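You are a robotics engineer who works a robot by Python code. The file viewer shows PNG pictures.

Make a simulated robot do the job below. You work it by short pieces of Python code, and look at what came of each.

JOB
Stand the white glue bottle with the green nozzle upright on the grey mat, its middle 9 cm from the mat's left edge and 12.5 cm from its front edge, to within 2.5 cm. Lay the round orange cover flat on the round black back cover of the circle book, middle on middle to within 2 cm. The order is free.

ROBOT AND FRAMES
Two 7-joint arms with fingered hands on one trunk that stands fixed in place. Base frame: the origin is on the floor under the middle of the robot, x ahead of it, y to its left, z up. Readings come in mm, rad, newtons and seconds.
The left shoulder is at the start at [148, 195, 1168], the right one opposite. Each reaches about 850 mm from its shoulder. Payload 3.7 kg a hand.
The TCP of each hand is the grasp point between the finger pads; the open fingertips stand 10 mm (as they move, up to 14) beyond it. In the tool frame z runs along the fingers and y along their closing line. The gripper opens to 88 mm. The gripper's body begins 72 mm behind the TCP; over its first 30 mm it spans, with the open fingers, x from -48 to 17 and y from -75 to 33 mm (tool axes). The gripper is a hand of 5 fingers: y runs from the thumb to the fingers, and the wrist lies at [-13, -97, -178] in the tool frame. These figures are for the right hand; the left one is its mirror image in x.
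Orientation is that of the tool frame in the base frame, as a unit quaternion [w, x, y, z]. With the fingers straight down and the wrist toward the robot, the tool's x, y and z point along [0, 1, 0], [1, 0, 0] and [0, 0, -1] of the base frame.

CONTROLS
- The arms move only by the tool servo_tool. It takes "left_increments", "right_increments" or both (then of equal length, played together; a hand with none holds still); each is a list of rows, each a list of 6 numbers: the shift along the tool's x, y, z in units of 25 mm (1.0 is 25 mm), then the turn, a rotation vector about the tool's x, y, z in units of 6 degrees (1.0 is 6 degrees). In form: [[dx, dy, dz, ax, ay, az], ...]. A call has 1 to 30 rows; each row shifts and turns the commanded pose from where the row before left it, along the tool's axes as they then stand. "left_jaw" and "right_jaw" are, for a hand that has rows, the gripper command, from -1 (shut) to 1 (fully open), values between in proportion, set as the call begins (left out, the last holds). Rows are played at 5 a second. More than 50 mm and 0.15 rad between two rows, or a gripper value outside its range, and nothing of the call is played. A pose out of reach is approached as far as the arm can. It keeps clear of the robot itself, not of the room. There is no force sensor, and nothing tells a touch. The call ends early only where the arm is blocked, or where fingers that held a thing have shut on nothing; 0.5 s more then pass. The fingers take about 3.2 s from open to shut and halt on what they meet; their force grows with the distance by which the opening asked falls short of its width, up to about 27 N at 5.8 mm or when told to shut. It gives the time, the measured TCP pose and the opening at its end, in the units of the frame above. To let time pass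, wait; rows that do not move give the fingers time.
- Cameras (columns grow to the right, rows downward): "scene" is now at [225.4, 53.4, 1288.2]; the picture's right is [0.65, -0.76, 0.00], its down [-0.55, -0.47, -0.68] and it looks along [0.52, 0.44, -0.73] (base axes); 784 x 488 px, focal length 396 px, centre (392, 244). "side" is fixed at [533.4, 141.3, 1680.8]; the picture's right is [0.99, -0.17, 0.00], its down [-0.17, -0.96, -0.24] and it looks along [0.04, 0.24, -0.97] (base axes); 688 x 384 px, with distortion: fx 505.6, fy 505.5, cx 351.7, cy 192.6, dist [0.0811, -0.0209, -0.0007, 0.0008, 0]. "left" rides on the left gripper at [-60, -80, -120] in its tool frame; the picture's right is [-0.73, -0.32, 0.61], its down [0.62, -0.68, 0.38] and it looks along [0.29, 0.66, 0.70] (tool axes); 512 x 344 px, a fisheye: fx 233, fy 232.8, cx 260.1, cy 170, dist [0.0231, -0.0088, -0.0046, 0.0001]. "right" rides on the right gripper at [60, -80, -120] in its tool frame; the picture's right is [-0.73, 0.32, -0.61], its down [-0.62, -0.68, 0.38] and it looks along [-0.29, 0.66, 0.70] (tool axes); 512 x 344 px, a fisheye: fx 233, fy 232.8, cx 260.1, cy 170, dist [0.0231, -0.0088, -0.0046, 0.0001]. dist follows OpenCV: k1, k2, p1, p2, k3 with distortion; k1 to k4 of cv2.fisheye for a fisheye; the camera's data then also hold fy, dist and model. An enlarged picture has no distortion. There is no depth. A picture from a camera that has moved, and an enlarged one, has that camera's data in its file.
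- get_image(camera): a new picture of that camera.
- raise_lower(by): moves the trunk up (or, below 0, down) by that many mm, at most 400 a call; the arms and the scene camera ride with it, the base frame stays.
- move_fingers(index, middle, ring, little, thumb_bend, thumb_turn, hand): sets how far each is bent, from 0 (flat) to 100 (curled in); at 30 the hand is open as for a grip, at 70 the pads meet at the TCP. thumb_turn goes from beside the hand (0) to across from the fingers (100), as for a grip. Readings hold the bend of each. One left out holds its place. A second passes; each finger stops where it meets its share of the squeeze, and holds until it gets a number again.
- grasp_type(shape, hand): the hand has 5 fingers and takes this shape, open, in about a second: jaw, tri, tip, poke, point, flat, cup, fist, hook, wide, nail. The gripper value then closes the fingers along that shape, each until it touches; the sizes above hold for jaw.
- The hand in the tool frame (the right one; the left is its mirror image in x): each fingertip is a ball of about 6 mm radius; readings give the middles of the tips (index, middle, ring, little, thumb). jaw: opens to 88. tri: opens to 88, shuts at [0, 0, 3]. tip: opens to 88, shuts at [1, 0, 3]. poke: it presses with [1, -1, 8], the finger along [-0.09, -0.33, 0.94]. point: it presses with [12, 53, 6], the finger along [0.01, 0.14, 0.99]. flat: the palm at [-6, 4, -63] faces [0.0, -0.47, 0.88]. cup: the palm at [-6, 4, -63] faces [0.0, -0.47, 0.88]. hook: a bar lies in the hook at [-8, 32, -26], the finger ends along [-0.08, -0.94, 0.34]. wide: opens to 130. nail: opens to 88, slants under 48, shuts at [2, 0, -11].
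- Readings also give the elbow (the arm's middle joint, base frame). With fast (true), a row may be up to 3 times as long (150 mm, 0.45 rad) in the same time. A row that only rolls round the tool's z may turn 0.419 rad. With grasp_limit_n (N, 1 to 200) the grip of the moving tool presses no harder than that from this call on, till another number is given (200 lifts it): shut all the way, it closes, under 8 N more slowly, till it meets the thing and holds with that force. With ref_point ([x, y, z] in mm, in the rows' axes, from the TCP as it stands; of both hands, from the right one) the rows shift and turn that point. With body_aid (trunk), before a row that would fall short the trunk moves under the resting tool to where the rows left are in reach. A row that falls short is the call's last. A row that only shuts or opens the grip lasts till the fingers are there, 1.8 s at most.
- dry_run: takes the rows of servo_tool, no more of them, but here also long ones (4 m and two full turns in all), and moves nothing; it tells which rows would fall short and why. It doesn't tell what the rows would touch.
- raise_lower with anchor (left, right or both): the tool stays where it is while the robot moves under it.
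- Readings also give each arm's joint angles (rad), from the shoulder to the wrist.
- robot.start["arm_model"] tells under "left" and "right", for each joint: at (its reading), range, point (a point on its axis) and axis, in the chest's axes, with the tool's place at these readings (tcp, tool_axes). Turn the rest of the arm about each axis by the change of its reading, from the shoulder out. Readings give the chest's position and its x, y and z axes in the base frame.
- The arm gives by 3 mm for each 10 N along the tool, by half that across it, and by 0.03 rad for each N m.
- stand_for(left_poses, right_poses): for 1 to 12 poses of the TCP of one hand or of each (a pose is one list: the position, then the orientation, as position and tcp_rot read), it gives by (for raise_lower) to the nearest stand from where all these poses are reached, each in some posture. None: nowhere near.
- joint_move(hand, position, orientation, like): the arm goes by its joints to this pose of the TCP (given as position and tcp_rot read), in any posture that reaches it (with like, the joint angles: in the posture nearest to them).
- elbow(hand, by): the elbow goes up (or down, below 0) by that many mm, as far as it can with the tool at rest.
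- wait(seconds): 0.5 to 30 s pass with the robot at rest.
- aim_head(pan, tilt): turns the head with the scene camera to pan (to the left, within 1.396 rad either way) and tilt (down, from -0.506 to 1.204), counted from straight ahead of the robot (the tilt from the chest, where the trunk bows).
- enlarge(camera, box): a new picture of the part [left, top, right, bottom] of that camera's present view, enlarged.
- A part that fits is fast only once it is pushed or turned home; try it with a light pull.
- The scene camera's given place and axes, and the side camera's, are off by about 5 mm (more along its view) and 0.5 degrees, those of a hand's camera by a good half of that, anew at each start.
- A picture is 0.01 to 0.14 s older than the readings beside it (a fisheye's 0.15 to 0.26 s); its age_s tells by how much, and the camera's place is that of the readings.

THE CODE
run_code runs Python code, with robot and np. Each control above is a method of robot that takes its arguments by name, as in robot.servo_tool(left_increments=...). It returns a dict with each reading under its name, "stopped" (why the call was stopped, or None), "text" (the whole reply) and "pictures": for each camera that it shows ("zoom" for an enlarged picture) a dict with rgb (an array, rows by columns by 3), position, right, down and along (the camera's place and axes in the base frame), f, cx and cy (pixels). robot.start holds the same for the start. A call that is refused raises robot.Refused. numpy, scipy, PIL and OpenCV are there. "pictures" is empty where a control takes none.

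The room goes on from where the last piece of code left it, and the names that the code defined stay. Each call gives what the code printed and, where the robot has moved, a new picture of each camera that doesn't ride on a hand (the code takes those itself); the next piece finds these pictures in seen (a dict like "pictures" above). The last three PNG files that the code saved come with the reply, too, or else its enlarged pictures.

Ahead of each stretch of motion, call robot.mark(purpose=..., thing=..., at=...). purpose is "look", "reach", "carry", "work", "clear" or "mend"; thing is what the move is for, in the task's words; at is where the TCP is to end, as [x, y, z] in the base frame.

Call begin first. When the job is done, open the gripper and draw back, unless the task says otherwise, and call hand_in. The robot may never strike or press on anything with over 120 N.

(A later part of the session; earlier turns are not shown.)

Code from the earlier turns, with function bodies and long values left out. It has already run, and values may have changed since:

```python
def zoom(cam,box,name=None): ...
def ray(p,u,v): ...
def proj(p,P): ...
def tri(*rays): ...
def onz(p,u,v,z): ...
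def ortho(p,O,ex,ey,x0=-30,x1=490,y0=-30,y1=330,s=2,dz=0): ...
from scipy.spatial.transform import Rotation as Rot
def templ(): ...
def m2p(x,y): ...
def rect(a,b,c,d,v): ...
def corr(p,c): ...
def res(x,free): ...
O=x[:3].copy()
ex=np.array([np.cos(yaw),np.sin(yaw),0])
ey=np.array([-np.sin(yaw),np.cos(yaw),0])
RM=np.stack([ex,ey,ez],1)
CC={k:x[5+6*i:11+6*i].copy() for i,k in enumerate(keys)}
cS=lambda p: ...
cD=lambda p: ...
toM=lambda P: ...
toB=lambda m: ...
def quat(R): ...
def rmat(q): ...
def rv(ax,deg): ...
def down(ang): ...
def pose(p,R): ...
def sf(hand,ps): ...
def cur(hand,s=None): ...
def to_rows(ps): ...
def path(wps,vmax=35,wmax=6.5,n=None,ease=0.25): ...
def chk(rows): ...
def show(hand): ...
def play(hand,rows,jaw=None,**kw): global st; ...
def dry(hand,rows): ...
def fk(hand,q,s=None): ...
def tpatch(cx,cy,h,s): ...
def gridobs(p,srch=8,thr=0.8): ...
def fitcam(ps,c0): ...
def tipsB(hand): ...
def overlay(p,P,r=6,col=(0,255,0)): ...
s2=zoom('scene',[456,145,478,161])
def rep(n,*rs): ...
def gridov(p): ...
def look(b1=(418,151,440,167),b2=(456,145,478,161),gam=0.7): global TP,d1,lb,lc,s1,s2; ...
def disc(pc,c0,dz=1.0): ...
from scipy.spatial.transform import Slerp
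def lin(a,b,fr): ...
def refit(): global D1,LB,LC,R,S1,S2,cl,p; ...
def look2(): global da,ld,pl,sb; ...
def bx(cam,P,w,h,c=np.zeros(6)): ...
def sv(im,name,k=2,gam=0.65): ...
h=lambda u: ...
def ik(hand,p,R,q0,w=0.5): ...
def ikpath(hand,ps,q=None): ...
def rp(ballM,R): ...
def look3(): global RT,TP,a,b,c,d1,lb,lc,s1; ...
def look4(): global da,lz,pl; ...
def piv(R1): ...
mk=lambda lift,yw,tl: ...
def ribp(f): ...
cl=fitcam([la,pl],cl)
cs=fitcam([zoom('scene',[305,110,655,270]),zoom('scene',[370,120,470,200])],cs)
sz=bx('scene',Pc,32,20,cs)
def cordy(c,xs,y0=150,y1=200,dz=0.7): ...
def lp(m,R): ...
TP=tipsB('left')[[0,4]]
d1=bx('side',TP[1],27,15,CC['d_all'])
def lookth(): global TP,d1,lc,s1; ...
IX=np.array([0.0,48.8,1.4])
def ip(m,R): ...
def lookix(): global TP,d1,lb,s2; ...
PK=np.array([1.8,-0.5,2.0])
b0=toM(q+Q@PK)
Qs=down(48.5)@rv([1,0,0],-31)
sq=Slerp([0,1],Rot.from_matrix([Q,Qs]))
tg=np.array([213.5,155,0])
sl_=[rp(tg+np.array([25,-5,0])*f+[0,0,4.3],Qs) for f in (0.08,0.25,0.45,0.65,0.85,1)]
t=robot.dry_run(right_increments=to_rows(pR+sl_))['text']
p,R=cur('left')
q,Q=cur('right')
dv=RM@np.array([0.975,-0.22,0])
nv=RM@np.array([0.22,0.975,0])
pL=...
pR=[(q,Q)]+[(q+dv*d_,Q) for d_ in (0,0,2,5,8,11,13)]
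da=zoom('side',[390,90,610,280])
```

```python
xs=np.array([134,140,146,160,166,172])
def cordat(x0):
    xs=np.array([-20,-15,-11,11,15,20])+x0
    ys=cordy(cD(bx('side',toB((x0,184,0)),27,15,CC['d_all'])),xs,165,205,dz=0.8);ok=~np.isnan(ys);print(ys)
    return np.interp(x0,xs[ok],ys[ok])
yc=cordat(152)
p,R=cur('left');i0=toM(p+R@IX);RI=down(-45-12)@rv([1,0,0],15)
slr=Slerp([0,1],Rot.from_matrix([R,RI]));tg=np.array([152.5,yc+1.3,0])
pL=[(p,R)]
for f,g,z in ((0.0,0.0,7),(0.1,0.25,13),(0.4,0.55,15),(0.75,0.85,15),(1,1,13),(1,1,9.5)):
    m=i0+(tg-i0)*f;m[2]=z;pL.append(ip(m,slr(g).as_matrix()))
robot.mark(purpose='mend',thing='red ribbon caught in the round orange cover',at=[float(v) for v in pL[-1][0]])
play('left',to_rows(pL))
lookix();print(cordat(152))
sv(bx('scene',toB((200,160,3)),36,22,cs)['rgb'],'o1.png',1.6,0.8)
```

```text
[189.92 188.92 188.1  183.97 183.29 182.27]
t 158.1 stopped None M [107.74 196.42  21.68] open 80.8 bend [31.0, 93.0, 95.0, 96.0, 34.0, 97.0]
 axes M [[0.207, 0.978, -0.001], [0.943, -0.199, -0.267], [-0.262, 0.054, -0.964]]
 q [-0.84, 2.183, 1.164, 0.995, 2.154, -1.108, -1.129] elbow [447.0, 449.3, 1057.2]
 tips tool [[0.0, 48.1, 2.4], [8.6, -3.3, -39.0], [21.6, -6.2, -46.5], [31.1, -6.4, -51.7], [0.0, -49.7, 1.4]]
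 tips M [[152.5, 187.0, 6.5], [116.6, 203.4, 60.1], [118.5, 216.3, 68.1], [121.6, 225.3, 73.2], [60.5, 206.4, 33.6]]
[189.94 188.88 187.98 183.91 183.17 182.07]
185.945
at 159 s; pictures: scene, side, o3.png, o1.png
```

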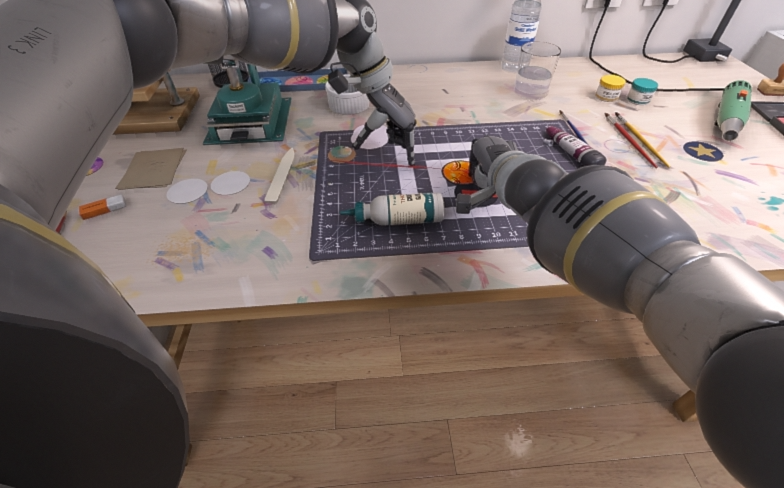

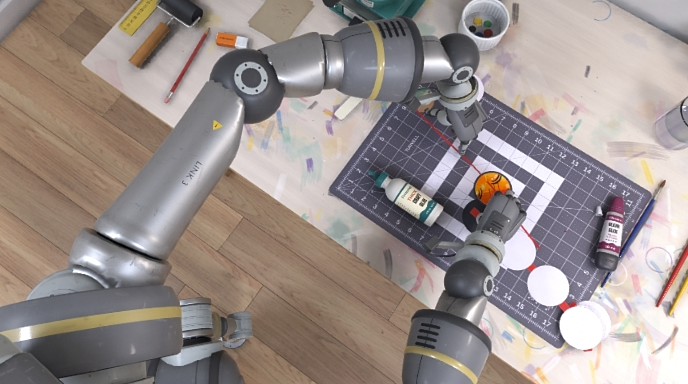

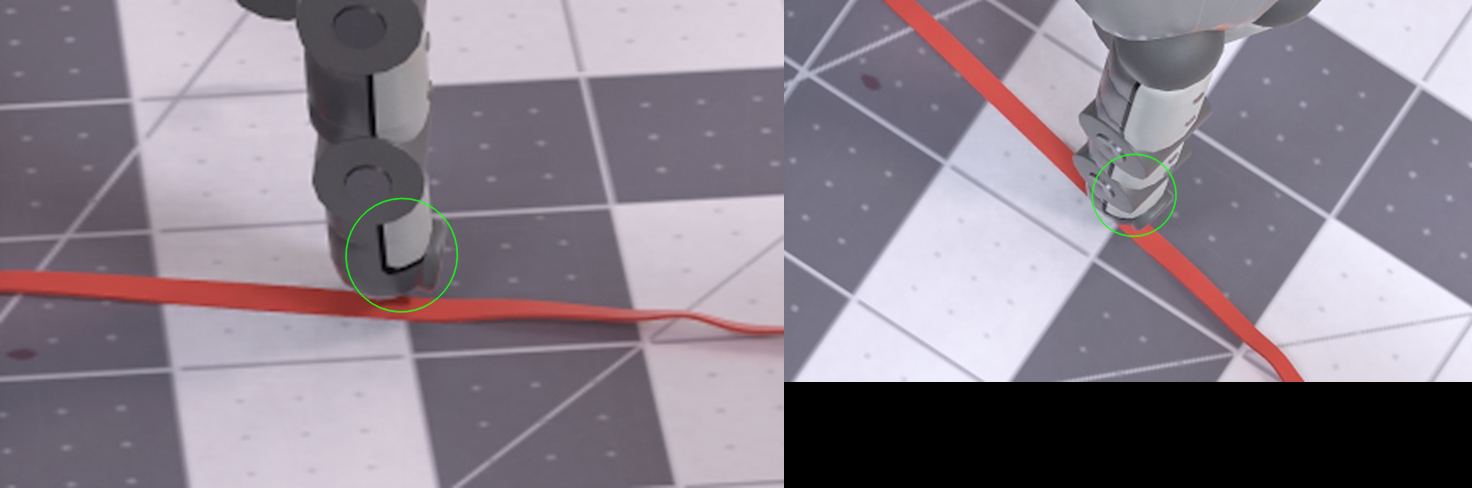

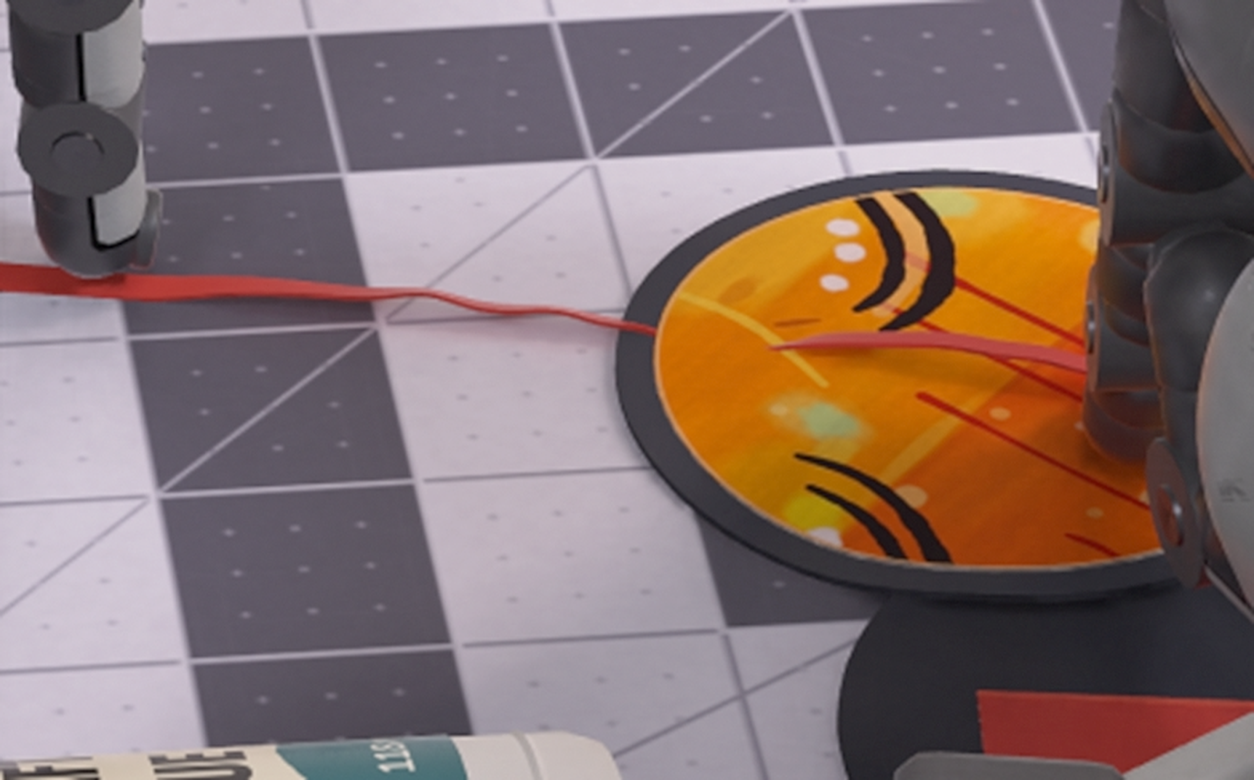

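```python
p,R=cur('left');X=rep('index',ray(corr(s2,cs),386,241),ray(cD(d1),342,188));m=toM(X)
pL=[(p,R)]+[(p+RM@np.array([0,-0.2,-z]),R) for z in (1.8,3.6)]
play('left',to_rows(pL))
lookix();print(cordat(152))
lb=bx('left',TP[0],30,30,cl);sv(lb['rgb'],'o2.png',1.5,0.7)
```

```text
index [150.85 186.4    8.76] tool [-0.88 46.09  0.63] [0.1 0.1]
t 162.7 stopped None M [106.53 197.19  16.88] open 79.5 bend [32.0, 93.0, 95.0, 96.0, 34.0, 97.0]
 axes M [[0.206, 0.978, -0.002], [0.944, -0.2, -0.263], [-0.258, 0.052, -0.965]]
 q [-0.848, 2.182, 1.166, 0.993, 2.159, -1.1, -1.134] elbow [448.8, 450.9, 1057.1]
 tips tool [[-0.7, 47.2, 2.6], [8.6, -3.3, -39.0], [21.6, -6.2, -46.5], [31.1, -6.4, -51.7], [0.0, -49.7, 1.4]]
 tips M [[150.3, 187.2, 1.9], [115.3, 204.2, 55.4], [117.1, 217.1, 63.3], [120.3, 226.2, 68.4], [59.3, 207.2, 28.6]]
[189.5  188.4  187.42 183.69 184.55 185.21]
185.555
at 164 s; pictures: scene, side, o3.png, o2.png
```

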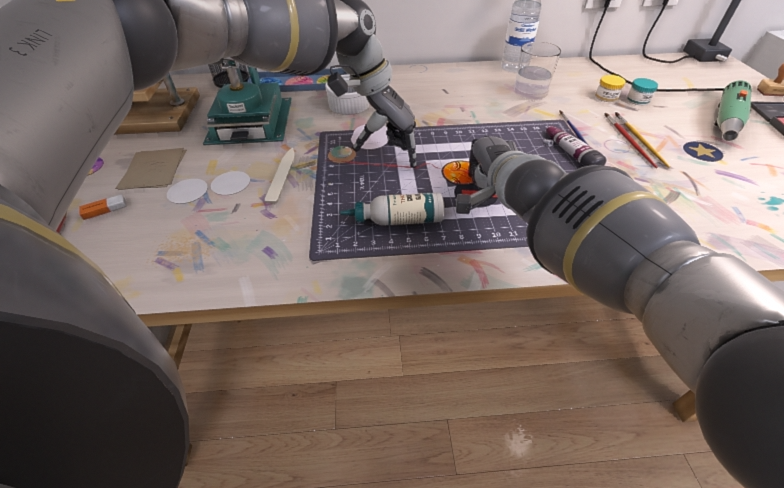

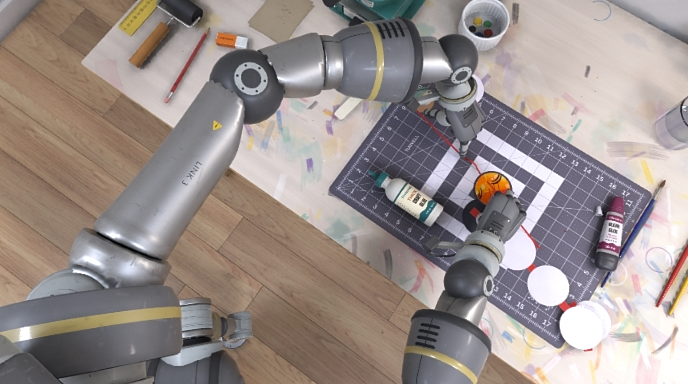

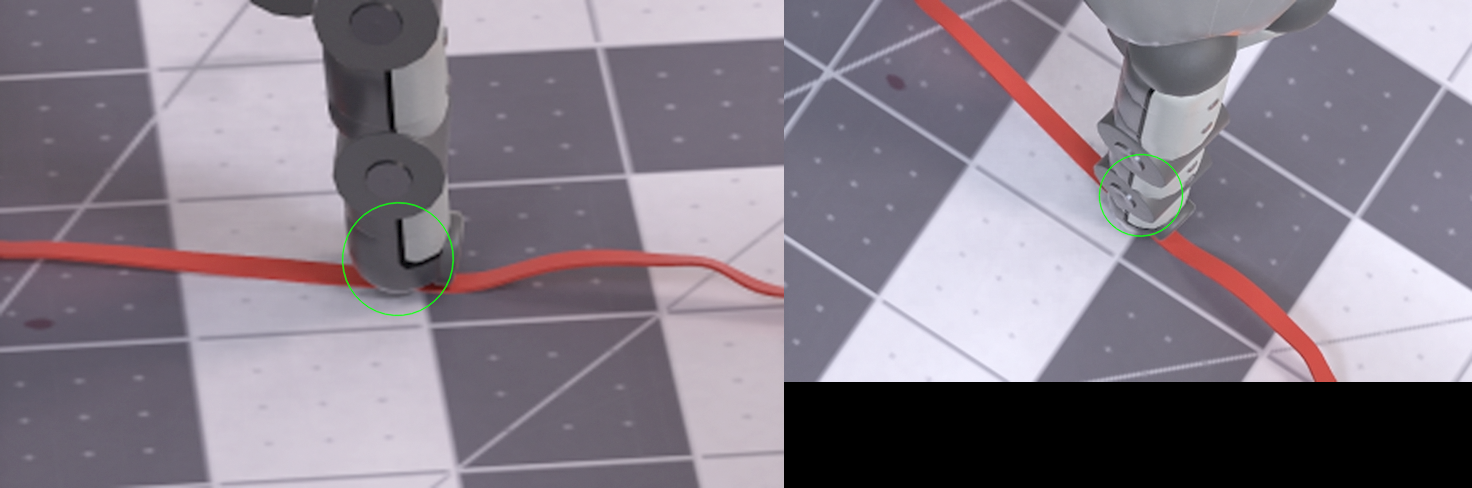

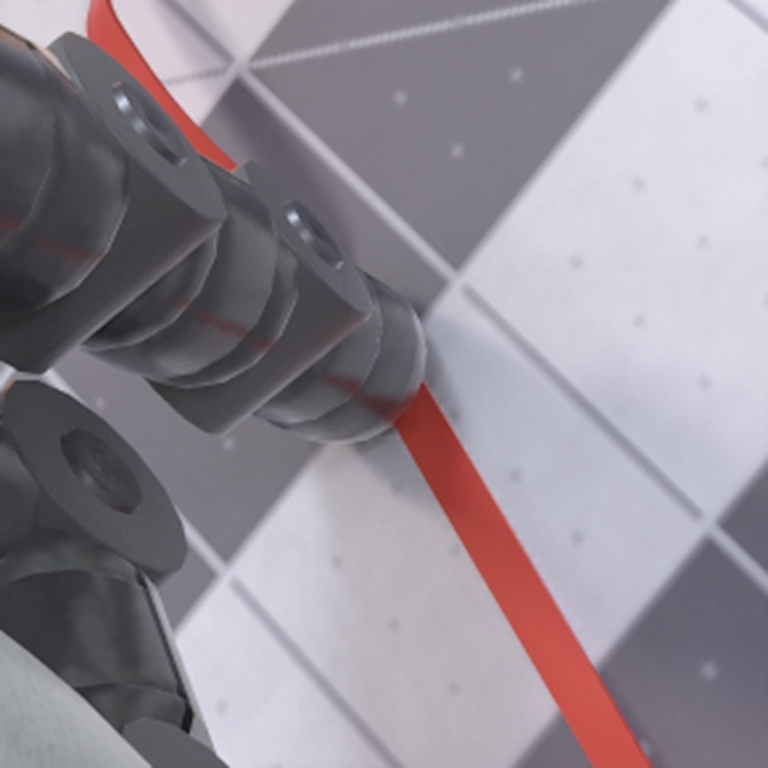

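```python
p,R=cur('left');dv=RM@np.array([-0.975,0.21,0])
robot.mark(purpose='mend',thing='red ribbon caught in the round orange cover',at=[float(v) for v in p+dv*20])
play('left',to_rows([(p,R)]+[(p+dv*d_,R) for d_ in (2,5,9,13,17,20)]))
sv(bx('scene',toB((200,160,3)),36,22,cs)['rgb'],'o1.png',1.6,0.8)
lookix()
da=zoom('side',[390,90,610,280]);sv(ortho(cD(da),O,ex,ey,-20,460,20,300,3),'o2.png',1,0.8)
print(disc(cD(bx('side',toB((230,160,0)),45,25,CC['d_all'])),(233,161),1.2))
```

```text
t 165.6 stopped None M [ 87.37 200.8   16.98] open 82.5 bend [30.0, 93.0, 95.0, 96.0, 30.0, 97.0]
 axes M [[0.207, 0.978, -0.0], [0.944, -0.199, -0.265], [-0.259, 0.055, -0.964]]
 q [-0.845, 2.143, 1.164, 1.002, 2.161, -1.11, -1.164] elbow [437.9, 460.5, 1058.0]
 tips tool [[0.4, 49.6, 1.7], [8.6, -3.3, -39.0], [21.6, -6.2, -46.5], [31.1, -6.4, -51.7], [-0.5, -51.7, 0.8]]
 tips M [[133.8, 191.4, 2.2], [96.1, 207.7, 55.5], [98.0, 220.6, 63.5], [101.2, 229.7, 68.5], [38.3, 210.7, 29.9]]
(array([234.68, 162.16,  31.74]), 74)
at 166 s; pictures: scene, side, o1.png, o3.png, o2.png
```

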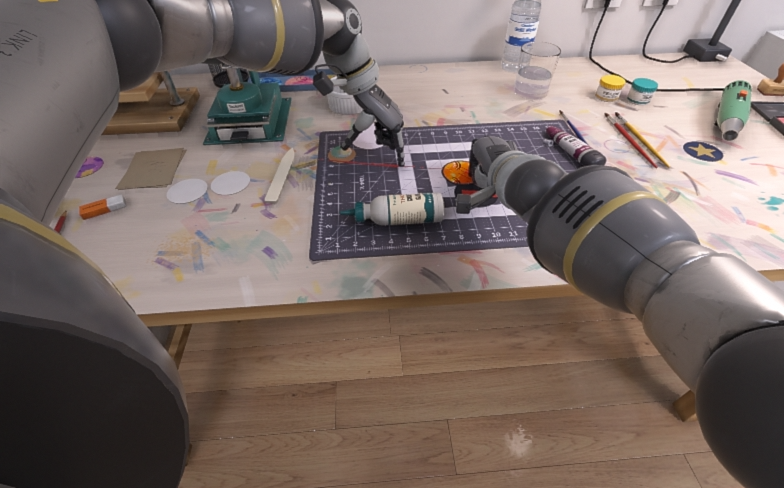

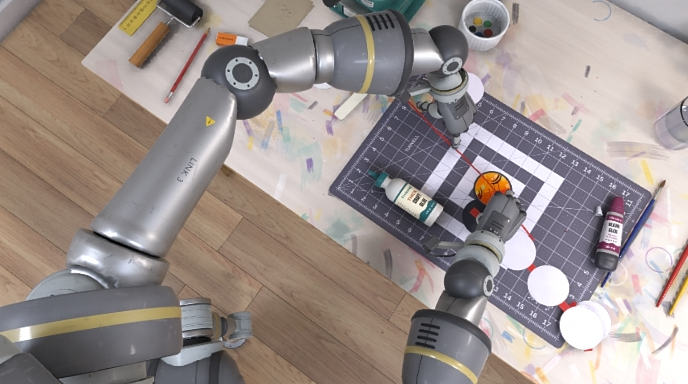

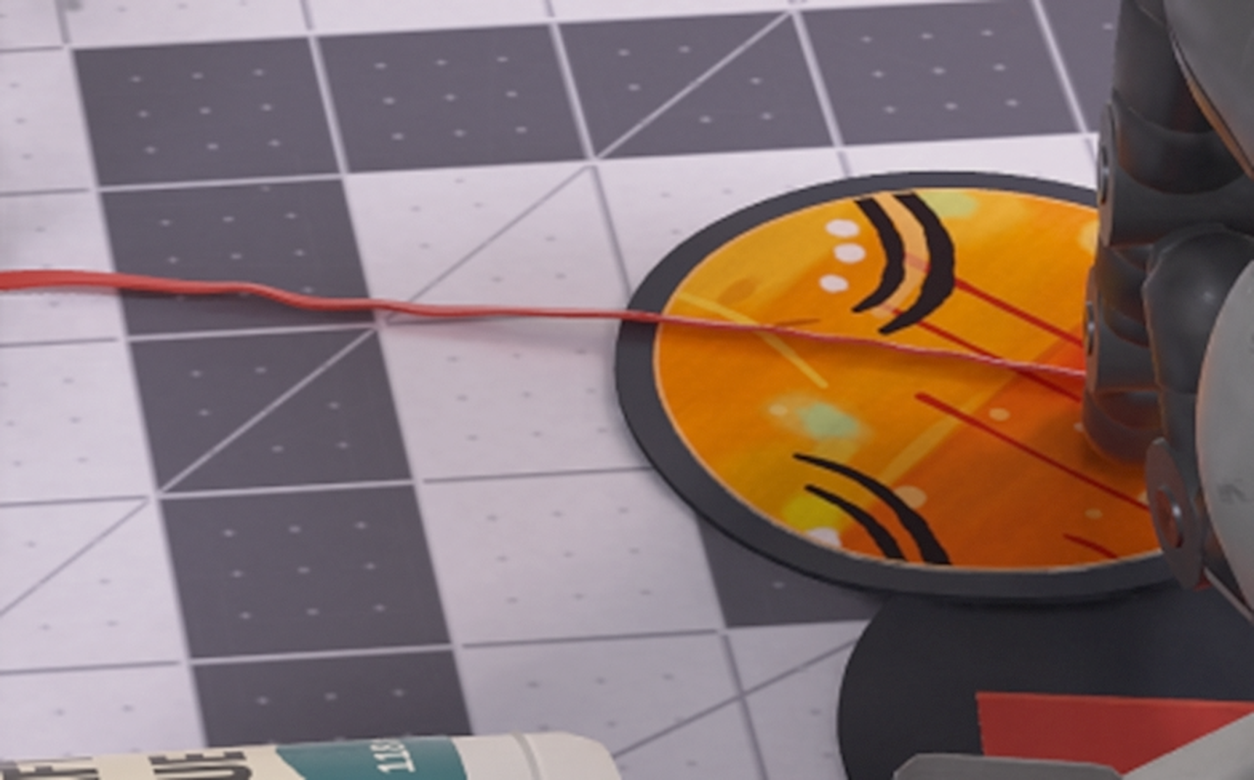

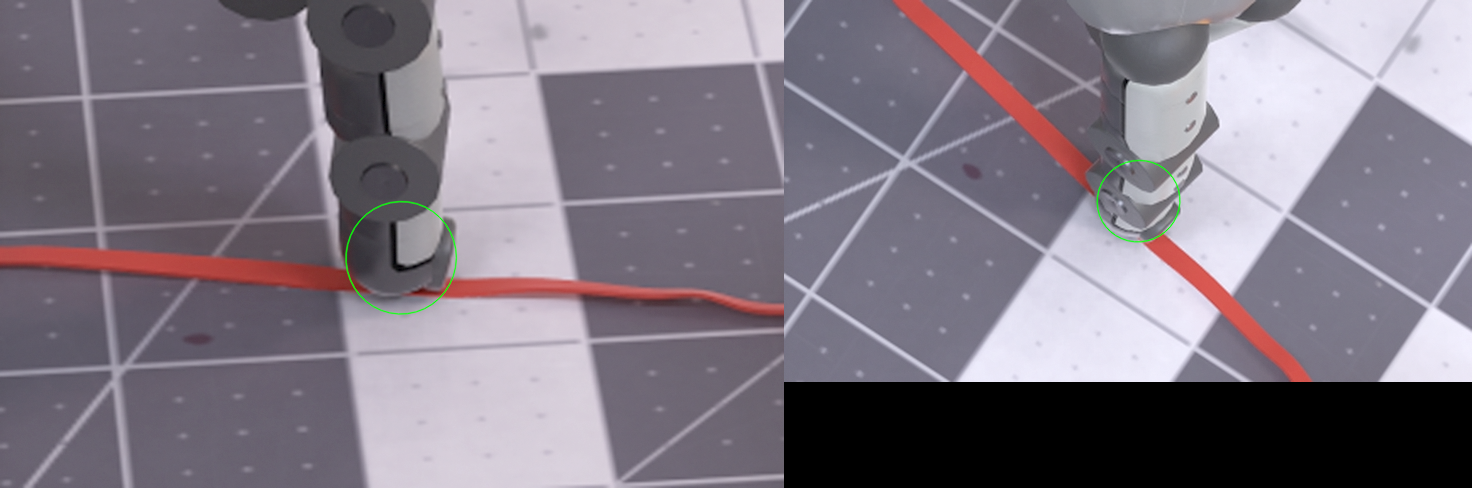

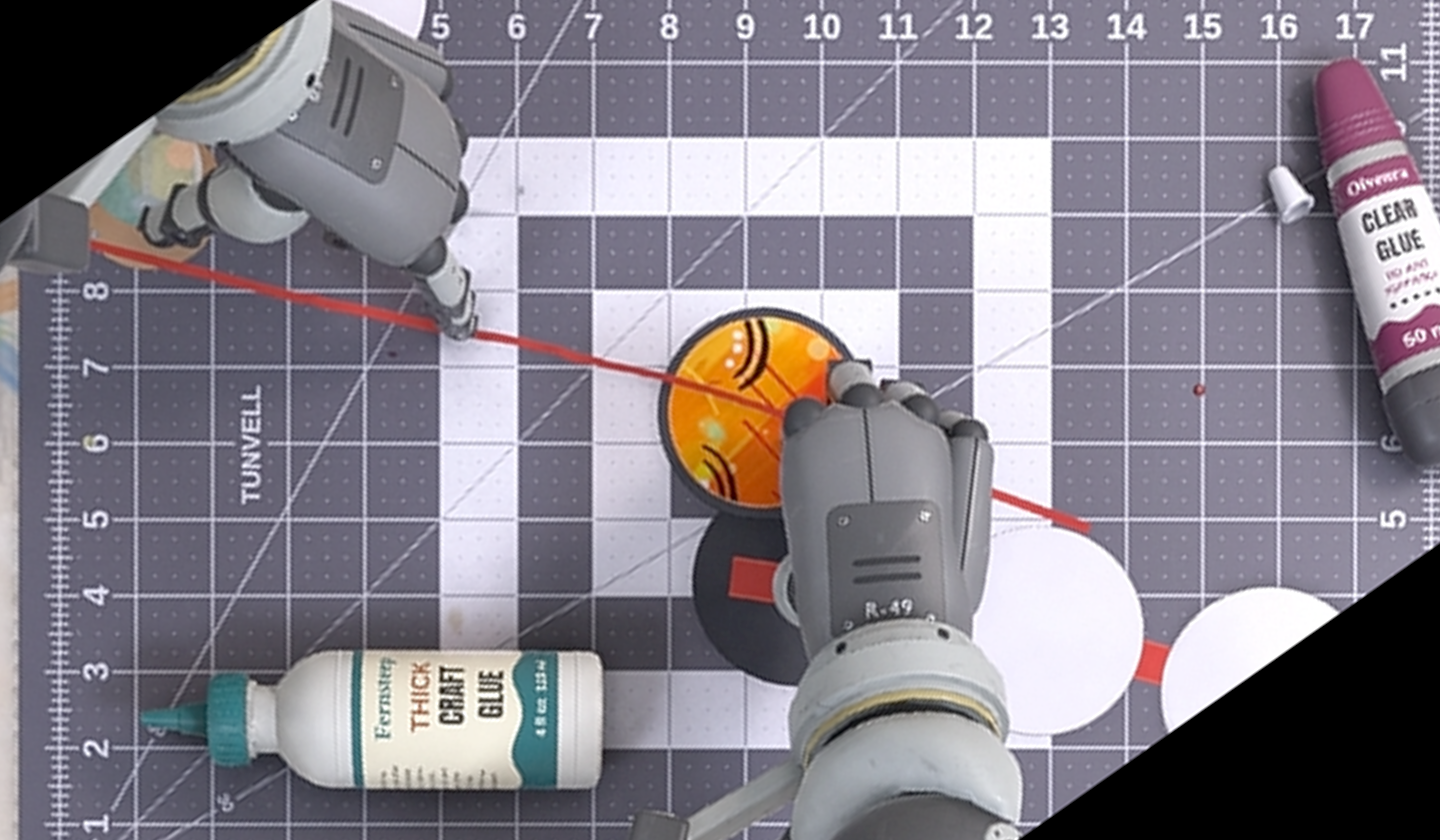

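```python
p,R=cur('left');q,Q=cur('right')
fr=(0.06,0.2,0.38,0.57,0.76,0.92,1)
dl=RM@np.array([36,-6,0.3]);dr=RM@np.array([-20,-4,0.2])
robot.mark(purpose='mend',thing='circle book and red ribbon',at=[float(v) for v in q+dr])
st=robot.servo_tool(left_increments=to_rows(lin((p,R),(p+dl,R),fr)),right_increments=to_rows(lin((q,Q),(q+dr,Q),fr)));show('left');show('right')
sv(bx('scene',toB((200,165,3)),45,28,cs)['rgb'],'o1.png',1.6,0.8)
da=zoom('side',[390,90,610,280]);sv(ortho(cD(da),O,ex,ey,-20,460,20,300,3),'o2.png',1,0.8)
print(disc(cD(bx('side',toB((218,160,0)),45,25,CC['d_all'])),(217,159),1.2))
```

```text
t 167.5 stopped None M [123.79 194.79  16.98] open 80.7 bend [35.0, 93.0, 95.0, 96.0, 30.0, 97.0]
 axes M [[0.209, 0.978, -0.001], [0.944, -0.202, -0.261], [-0.255, 0.053, -0.965]]
 q [-0.853, 2.224, 1.168, 0.963, 2.169, -1.098, -1.124] elbow [456.6, 443.8, 1056.9]
 tips tool [[-1.0, 44.5, 2.4], [8.6, -3.3, -39.0], [21.6, -6.2, -46.5], [31.1, -6.4, -51.7], [-0.5, -51.7, 0.8]]
 tips M [[165.0, 184.9, 3.1], [132.4, 201.8, 55.5], [134.3, 214.7, 63.5], [137.4, 223.8, 68.5], [74.7, 204.8, 29.7]]
t 167.5 stopped None M [229.93 141.98   5.18] open 0.0 bend [69.0, 93.0, 95.0, 96.0, 100.0, 100.0]
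 axes M [[-0.998, -0.06, -0.002], [-0.053, 0.858, 0.51], [-0.028, 0.509, -0.86]]
 q [1.874, -0.297, -1.602, 0.695, -2.634, 0.244, -2.318] elbow [522.3, -69.0, 947.8]
 tips tool [[1.3, 1.9, 2.8], [-7.0, -3.3, -38.8], [-21.1, -6.1, -45.8], [-31.4, -7.1, -52.0], [5.2, -2.3, -35.4]]
 tips M [[228.4, 145.0, 3.7], [238.2, 119.8, 36.9], [252.6, 114.7, 41.5], [263.1, 111.3, 46.4], [225.9, 121.7, 34.4]]
(array([215.16, 157.1 ,  31.72]), 71)
at 169 s; pictures: scene, side, o1.png, o2.png
```

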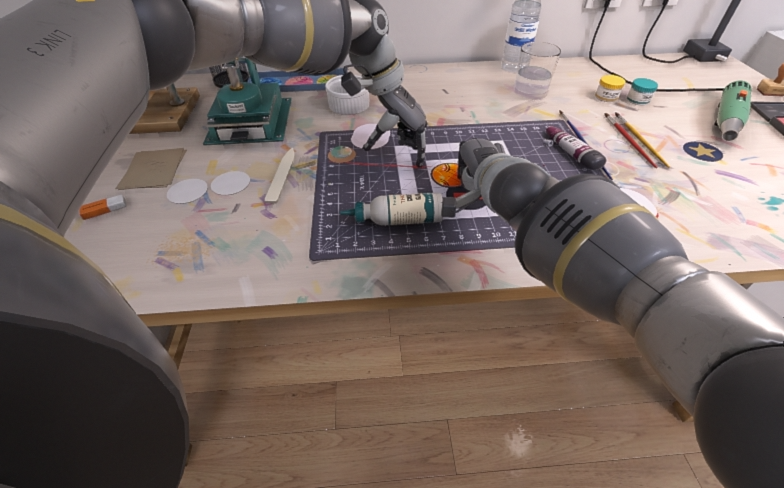

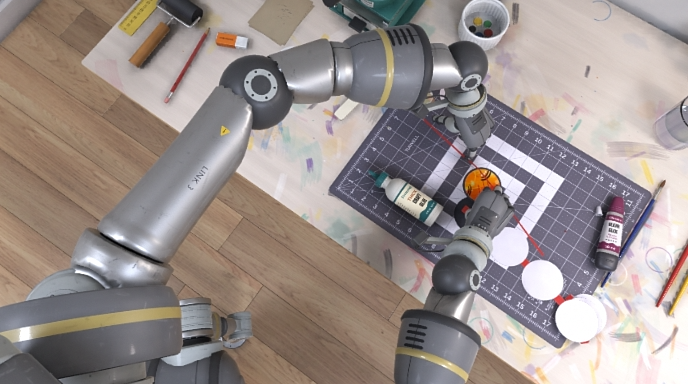

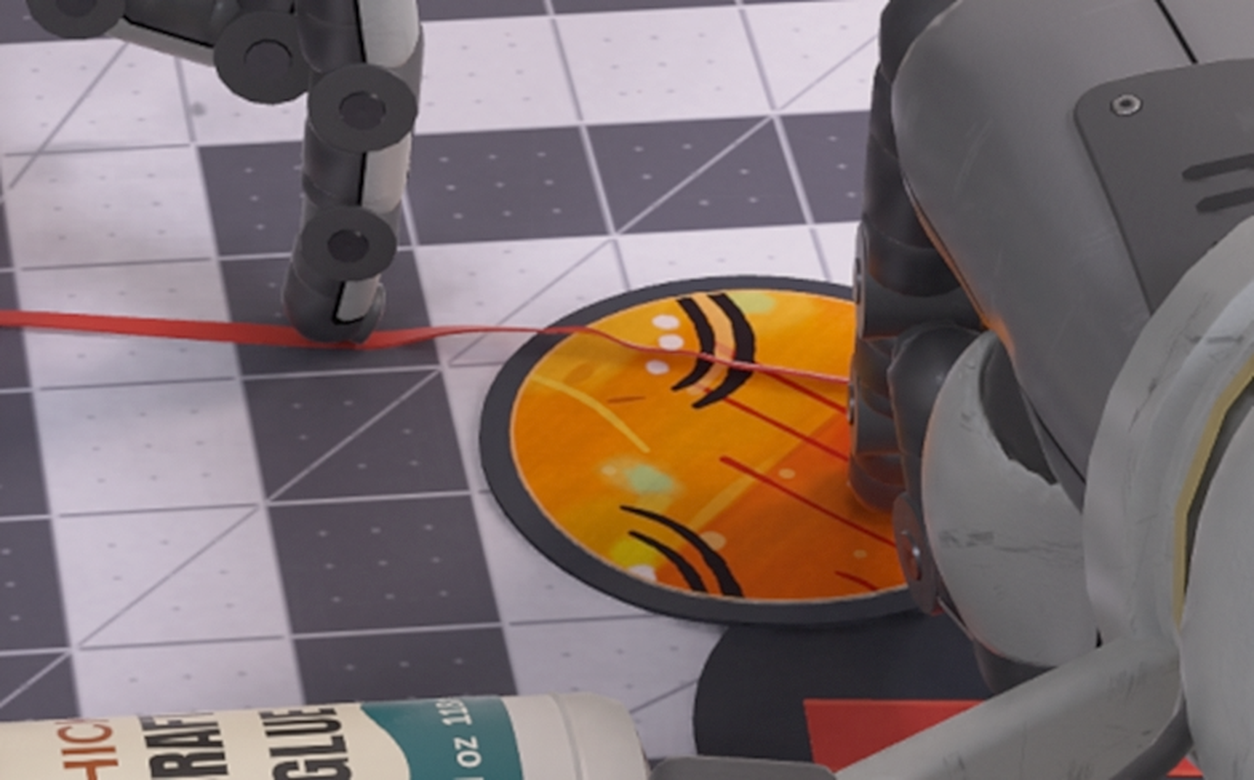

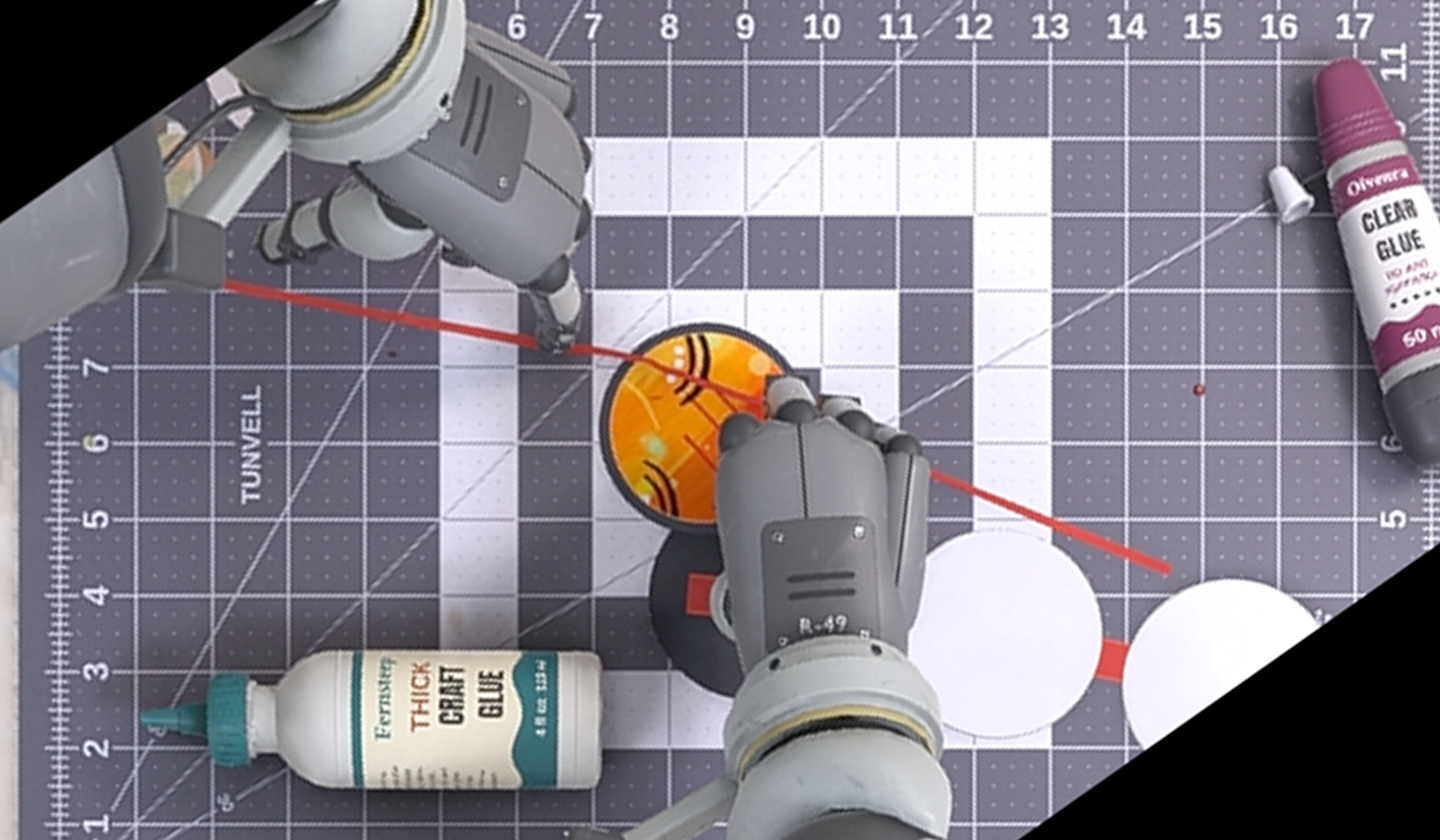

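```python
p,R=cur('left');q,Q=cur('right')
R1=down(-45-13)@rv([1,0,0],-0.3);slr=Slerp([0,1],Rot.from_matrix([R,R1]));a0=toM(p);a1=np.array([215,157.5,0])
pL=[(p,R)]
for f,z in ((0,22),(0.05,27),(0.17,29),(0.35,29),(0.55,27),(0.74,24),(0.89,20),(0.97,15),(1,11),(1,7.5),(1,5.3)):
    m=a0+(a1-a0)*f;m[2]=z;pL.append((toB(m),slr(f).as_matrix()))
Qw=down(50)@rv([1,0,0],-18);sq=Slerp([0,1],Rot.from_matrix([Q,Qw]));b0=toM(q);b1=np.array([200,15,0])
pR=[(q,Q)]
for f,z in ((0,11),(0.05,22),(0.17,36),(0.35,50),(0.55,62),(0.72,70),(0.85,75),(0.93,78),(0.98,80),(1,80),(1,80)):
    m=b0+(b1-b0)*f;m[2]=z;pR.append((toB(m),sq(f).as_matrix()))
t=robot.dry_run(left_increments=to_rows(pL),right_increments=to_rows(pR))['text'];print(t)
if t.startswith('every'):
    robot.mark(purpose='reach',thing='round orange cover',at=[float(v) for v in toB((205,193,6))])
    st=robot.servo_tool(left_increments=to_rows(pL),right_increments=to_rows(pR));show('left');show('right')
    def look5(c=(215,150,3)):
        global da,sz
        sz=bx('scene',toB(c),52,32,cs);sv(sz['rgb'],'o1.png',1.8,0.8)
        da=zoom('side',[390,90,610,280]);sv(ortho(cD(da),O,ex,ey,-20,460,20,300,3),'o2.png',1,0.8)
    look5()
```

```text
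every row is in reach
left fingertips at the last pose, as now bent (base frame): [[828.0, 298.0, 766.0], [811.0, 340.0, 808.0], [820.0, 349.0, 815.0], [827.0, 355.0, 821.0], [779.0, 376.0, 768.0]]
right fingertips at the last pose, as now bent (base frame): [[696.0, 245.0, 842.0], [691.0, 225.0, 880.0], [698.0, 212.0, 886.0], [704.0, 204.0, 891.0], [682.0, 234.0, 876.0]]
t 173.8 stopped None M [214.58 159.3    5.28] open 80.4 bend [31.0, 93.0, 95.0, 96.0, 33.0, 97.0]
 axes M [[0.222, 0.975, 0.005], [0.975, -0.222, -0.003], [-0.002, 0.005, -1.0]]
 q [-0.965, 2.276, 1.292, 1.011, 2.332, -0.918, -1.178] elbow [470.6, 430.6, 1033.5]
 tips tool [[0.1, 46.8, 3.4], [8.6, -3.3, -39.0], [21.6, -6.2, -46.5], [31.1, -6.4, -51.7], [0.1, -49.6, 0.4]]
 tips M [[260.2, 149.0, 1.8], [213.3, 168.2, 44.3], [213.4, 181.5, 51.9], [215.3, 190.8, 57.2], [166.2, 170.4, 5.0]]
t 173.8 stopped None M [199.39  15.12  78.48] open 0.0 bend [71.0, 93.0, 95.0, 96.0, 100.0, 100.0]
 axes M [[-0.996, -0.084, -0.002], [-0.08, 0.947, 0.312], [-0.025, 0.311, -0.95]]
 q [2.047, 0.056, -1.578, 1.557, -2.484, 0.833, -2.215] elbow [562.7, -183.4, 995.0]
 tips tool [[1.9, 1.8, 2.2], [-7.0, -3.3, -38.8], [-21.1, -6.1, -45.8], [-31.4, -7.1, -52.0], [5.2, -2.3, -35.4]]
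 tips M [[197.3, 17.3, 77.0], [207.6, 0.5, 114.3], [222.0, -3.1, 120.1], [232.5, -5.1, 125.7], [195.3, 1.5, 111.4]]
at 174 s; pictures: scene, side, o1.png, o2.png
```

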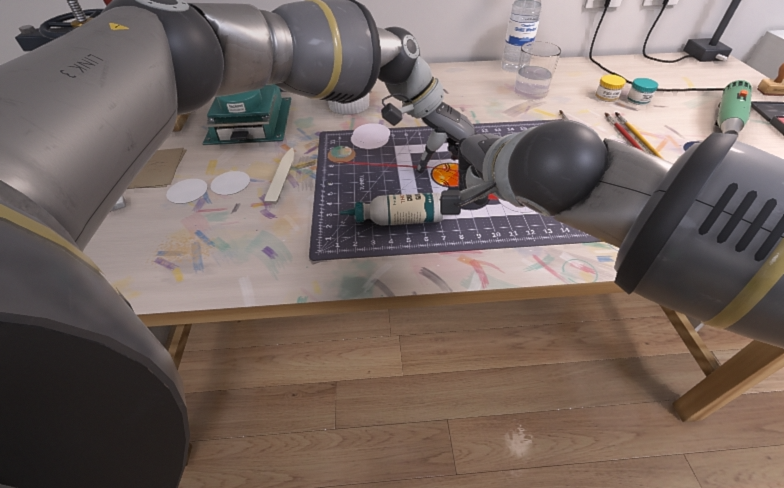

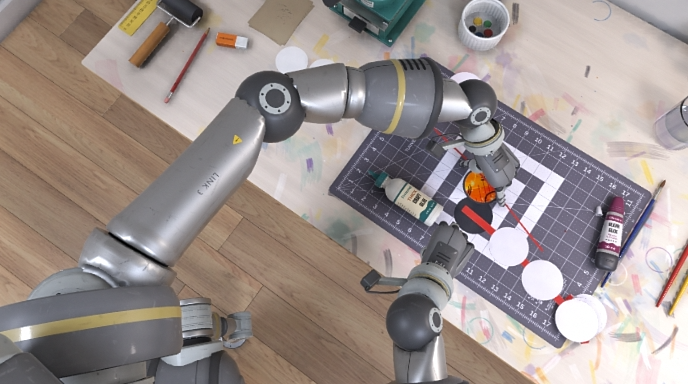

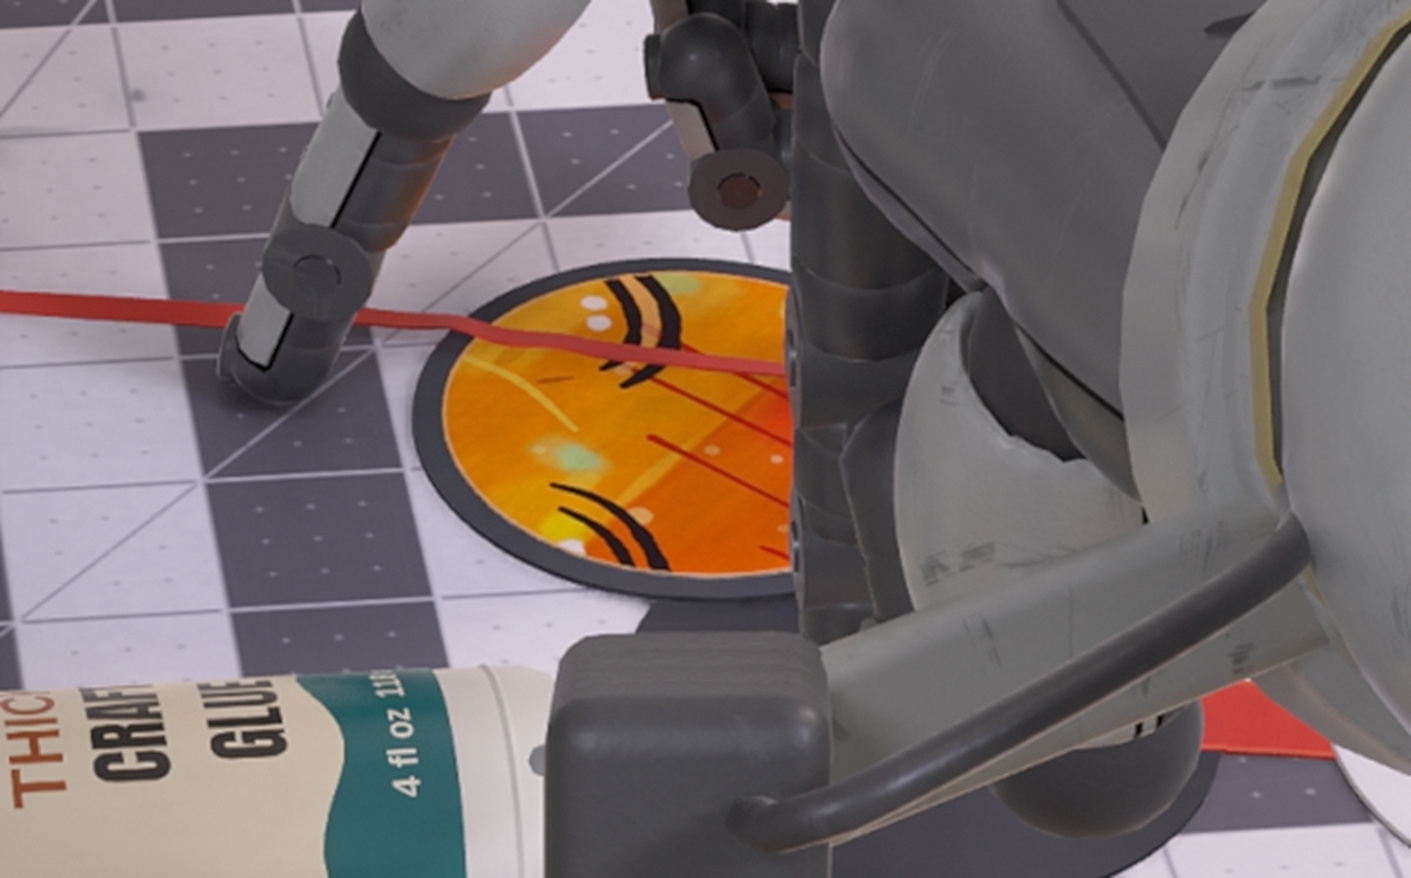

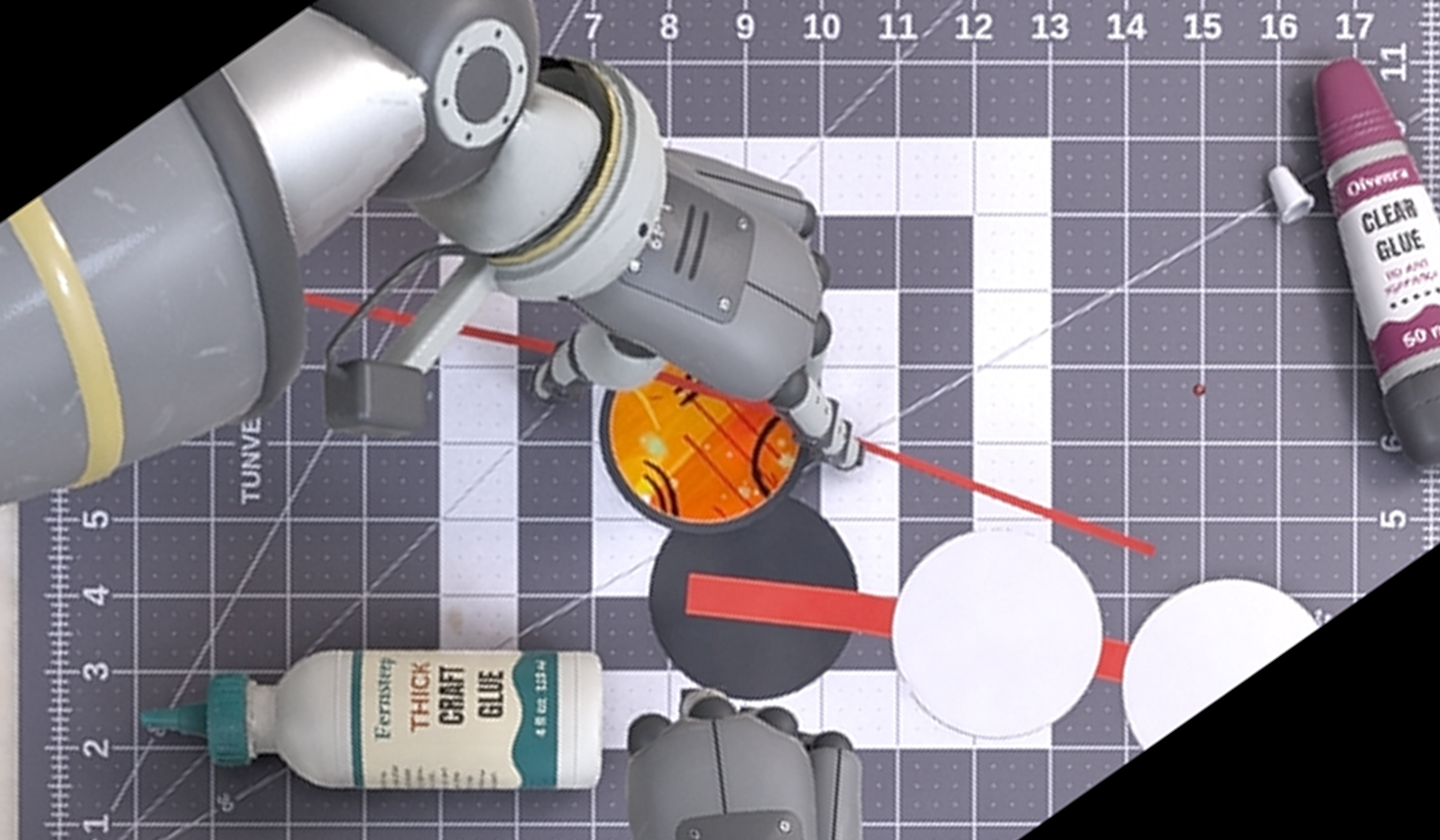

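```python
p,R=cur('left');a0=toM(p);R2=down(-45+15.7)@rv([1,0,0],-0.9);slr=Slerp([0,1],Rot.from_matrix([R@rv([1,0,0],-1.0),R2]))
a1=np.array([205.5,194,5.2])
pL=[(p,R)]
for f in (0.05,0.16,0.31,0.48,0.65,0.8,0.92,1):
    m=a0+(a1-a0)*f;m[0]+=4*np.sin(np.pi*f);pL.append((toB(m),slr(f).as_matrix()))
print([round(np.linalg.norm(toM(a_+b_@np.array([0,47,2]))[:2]-[215.2,157.1]),1) for a_,b_ in pL])
robot.mark(purpose='reach',thing='round orange cover',at=[float(v) for v in pL[-1][0]])
play('left',to_rows(pL))
look5()
```

```text
[np.float64(45.9), np.float64(46.0), np.float64(46.4), np.float64(47.8), np.float64(50.0), np.float64(52.8), np.float64(55.8), np.float64(58.8), np.float64(61.1)]
t 176.3 stopped None M [205.25 193.38   4.28] open 74.9 bend [31.0, 93.0, 95.0, 96.0, 37.0, 95.0]
 axes M [[-0.263, 0.965, -0.007], [0.965, 0.263, 0.017], [0.018, -0.003, -1.0]]
 q [-0.862, 2.222, 1.103, 1.133, 2.185, -0.593, -0.613] elbow [455.3, 442.9, 1051.5]
 tips tool [[0.1, 50.1, 1.3], [8.6, -3.3, -39.0], [21.6, -6.2, -46.5], [31.1, -6.4, -51.7], [0.1, -49.6, 0.4]]
 tips M [[253.6, 206.7, 3.8], [199.1, 200.9, 43.2], [192.7, 212.7, 50.5], [190.0, 221.8, 55.6], [157.4, 180.4, 3.1]]
at 177 s; pictures: scene, side, o1.png, o2.png
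```

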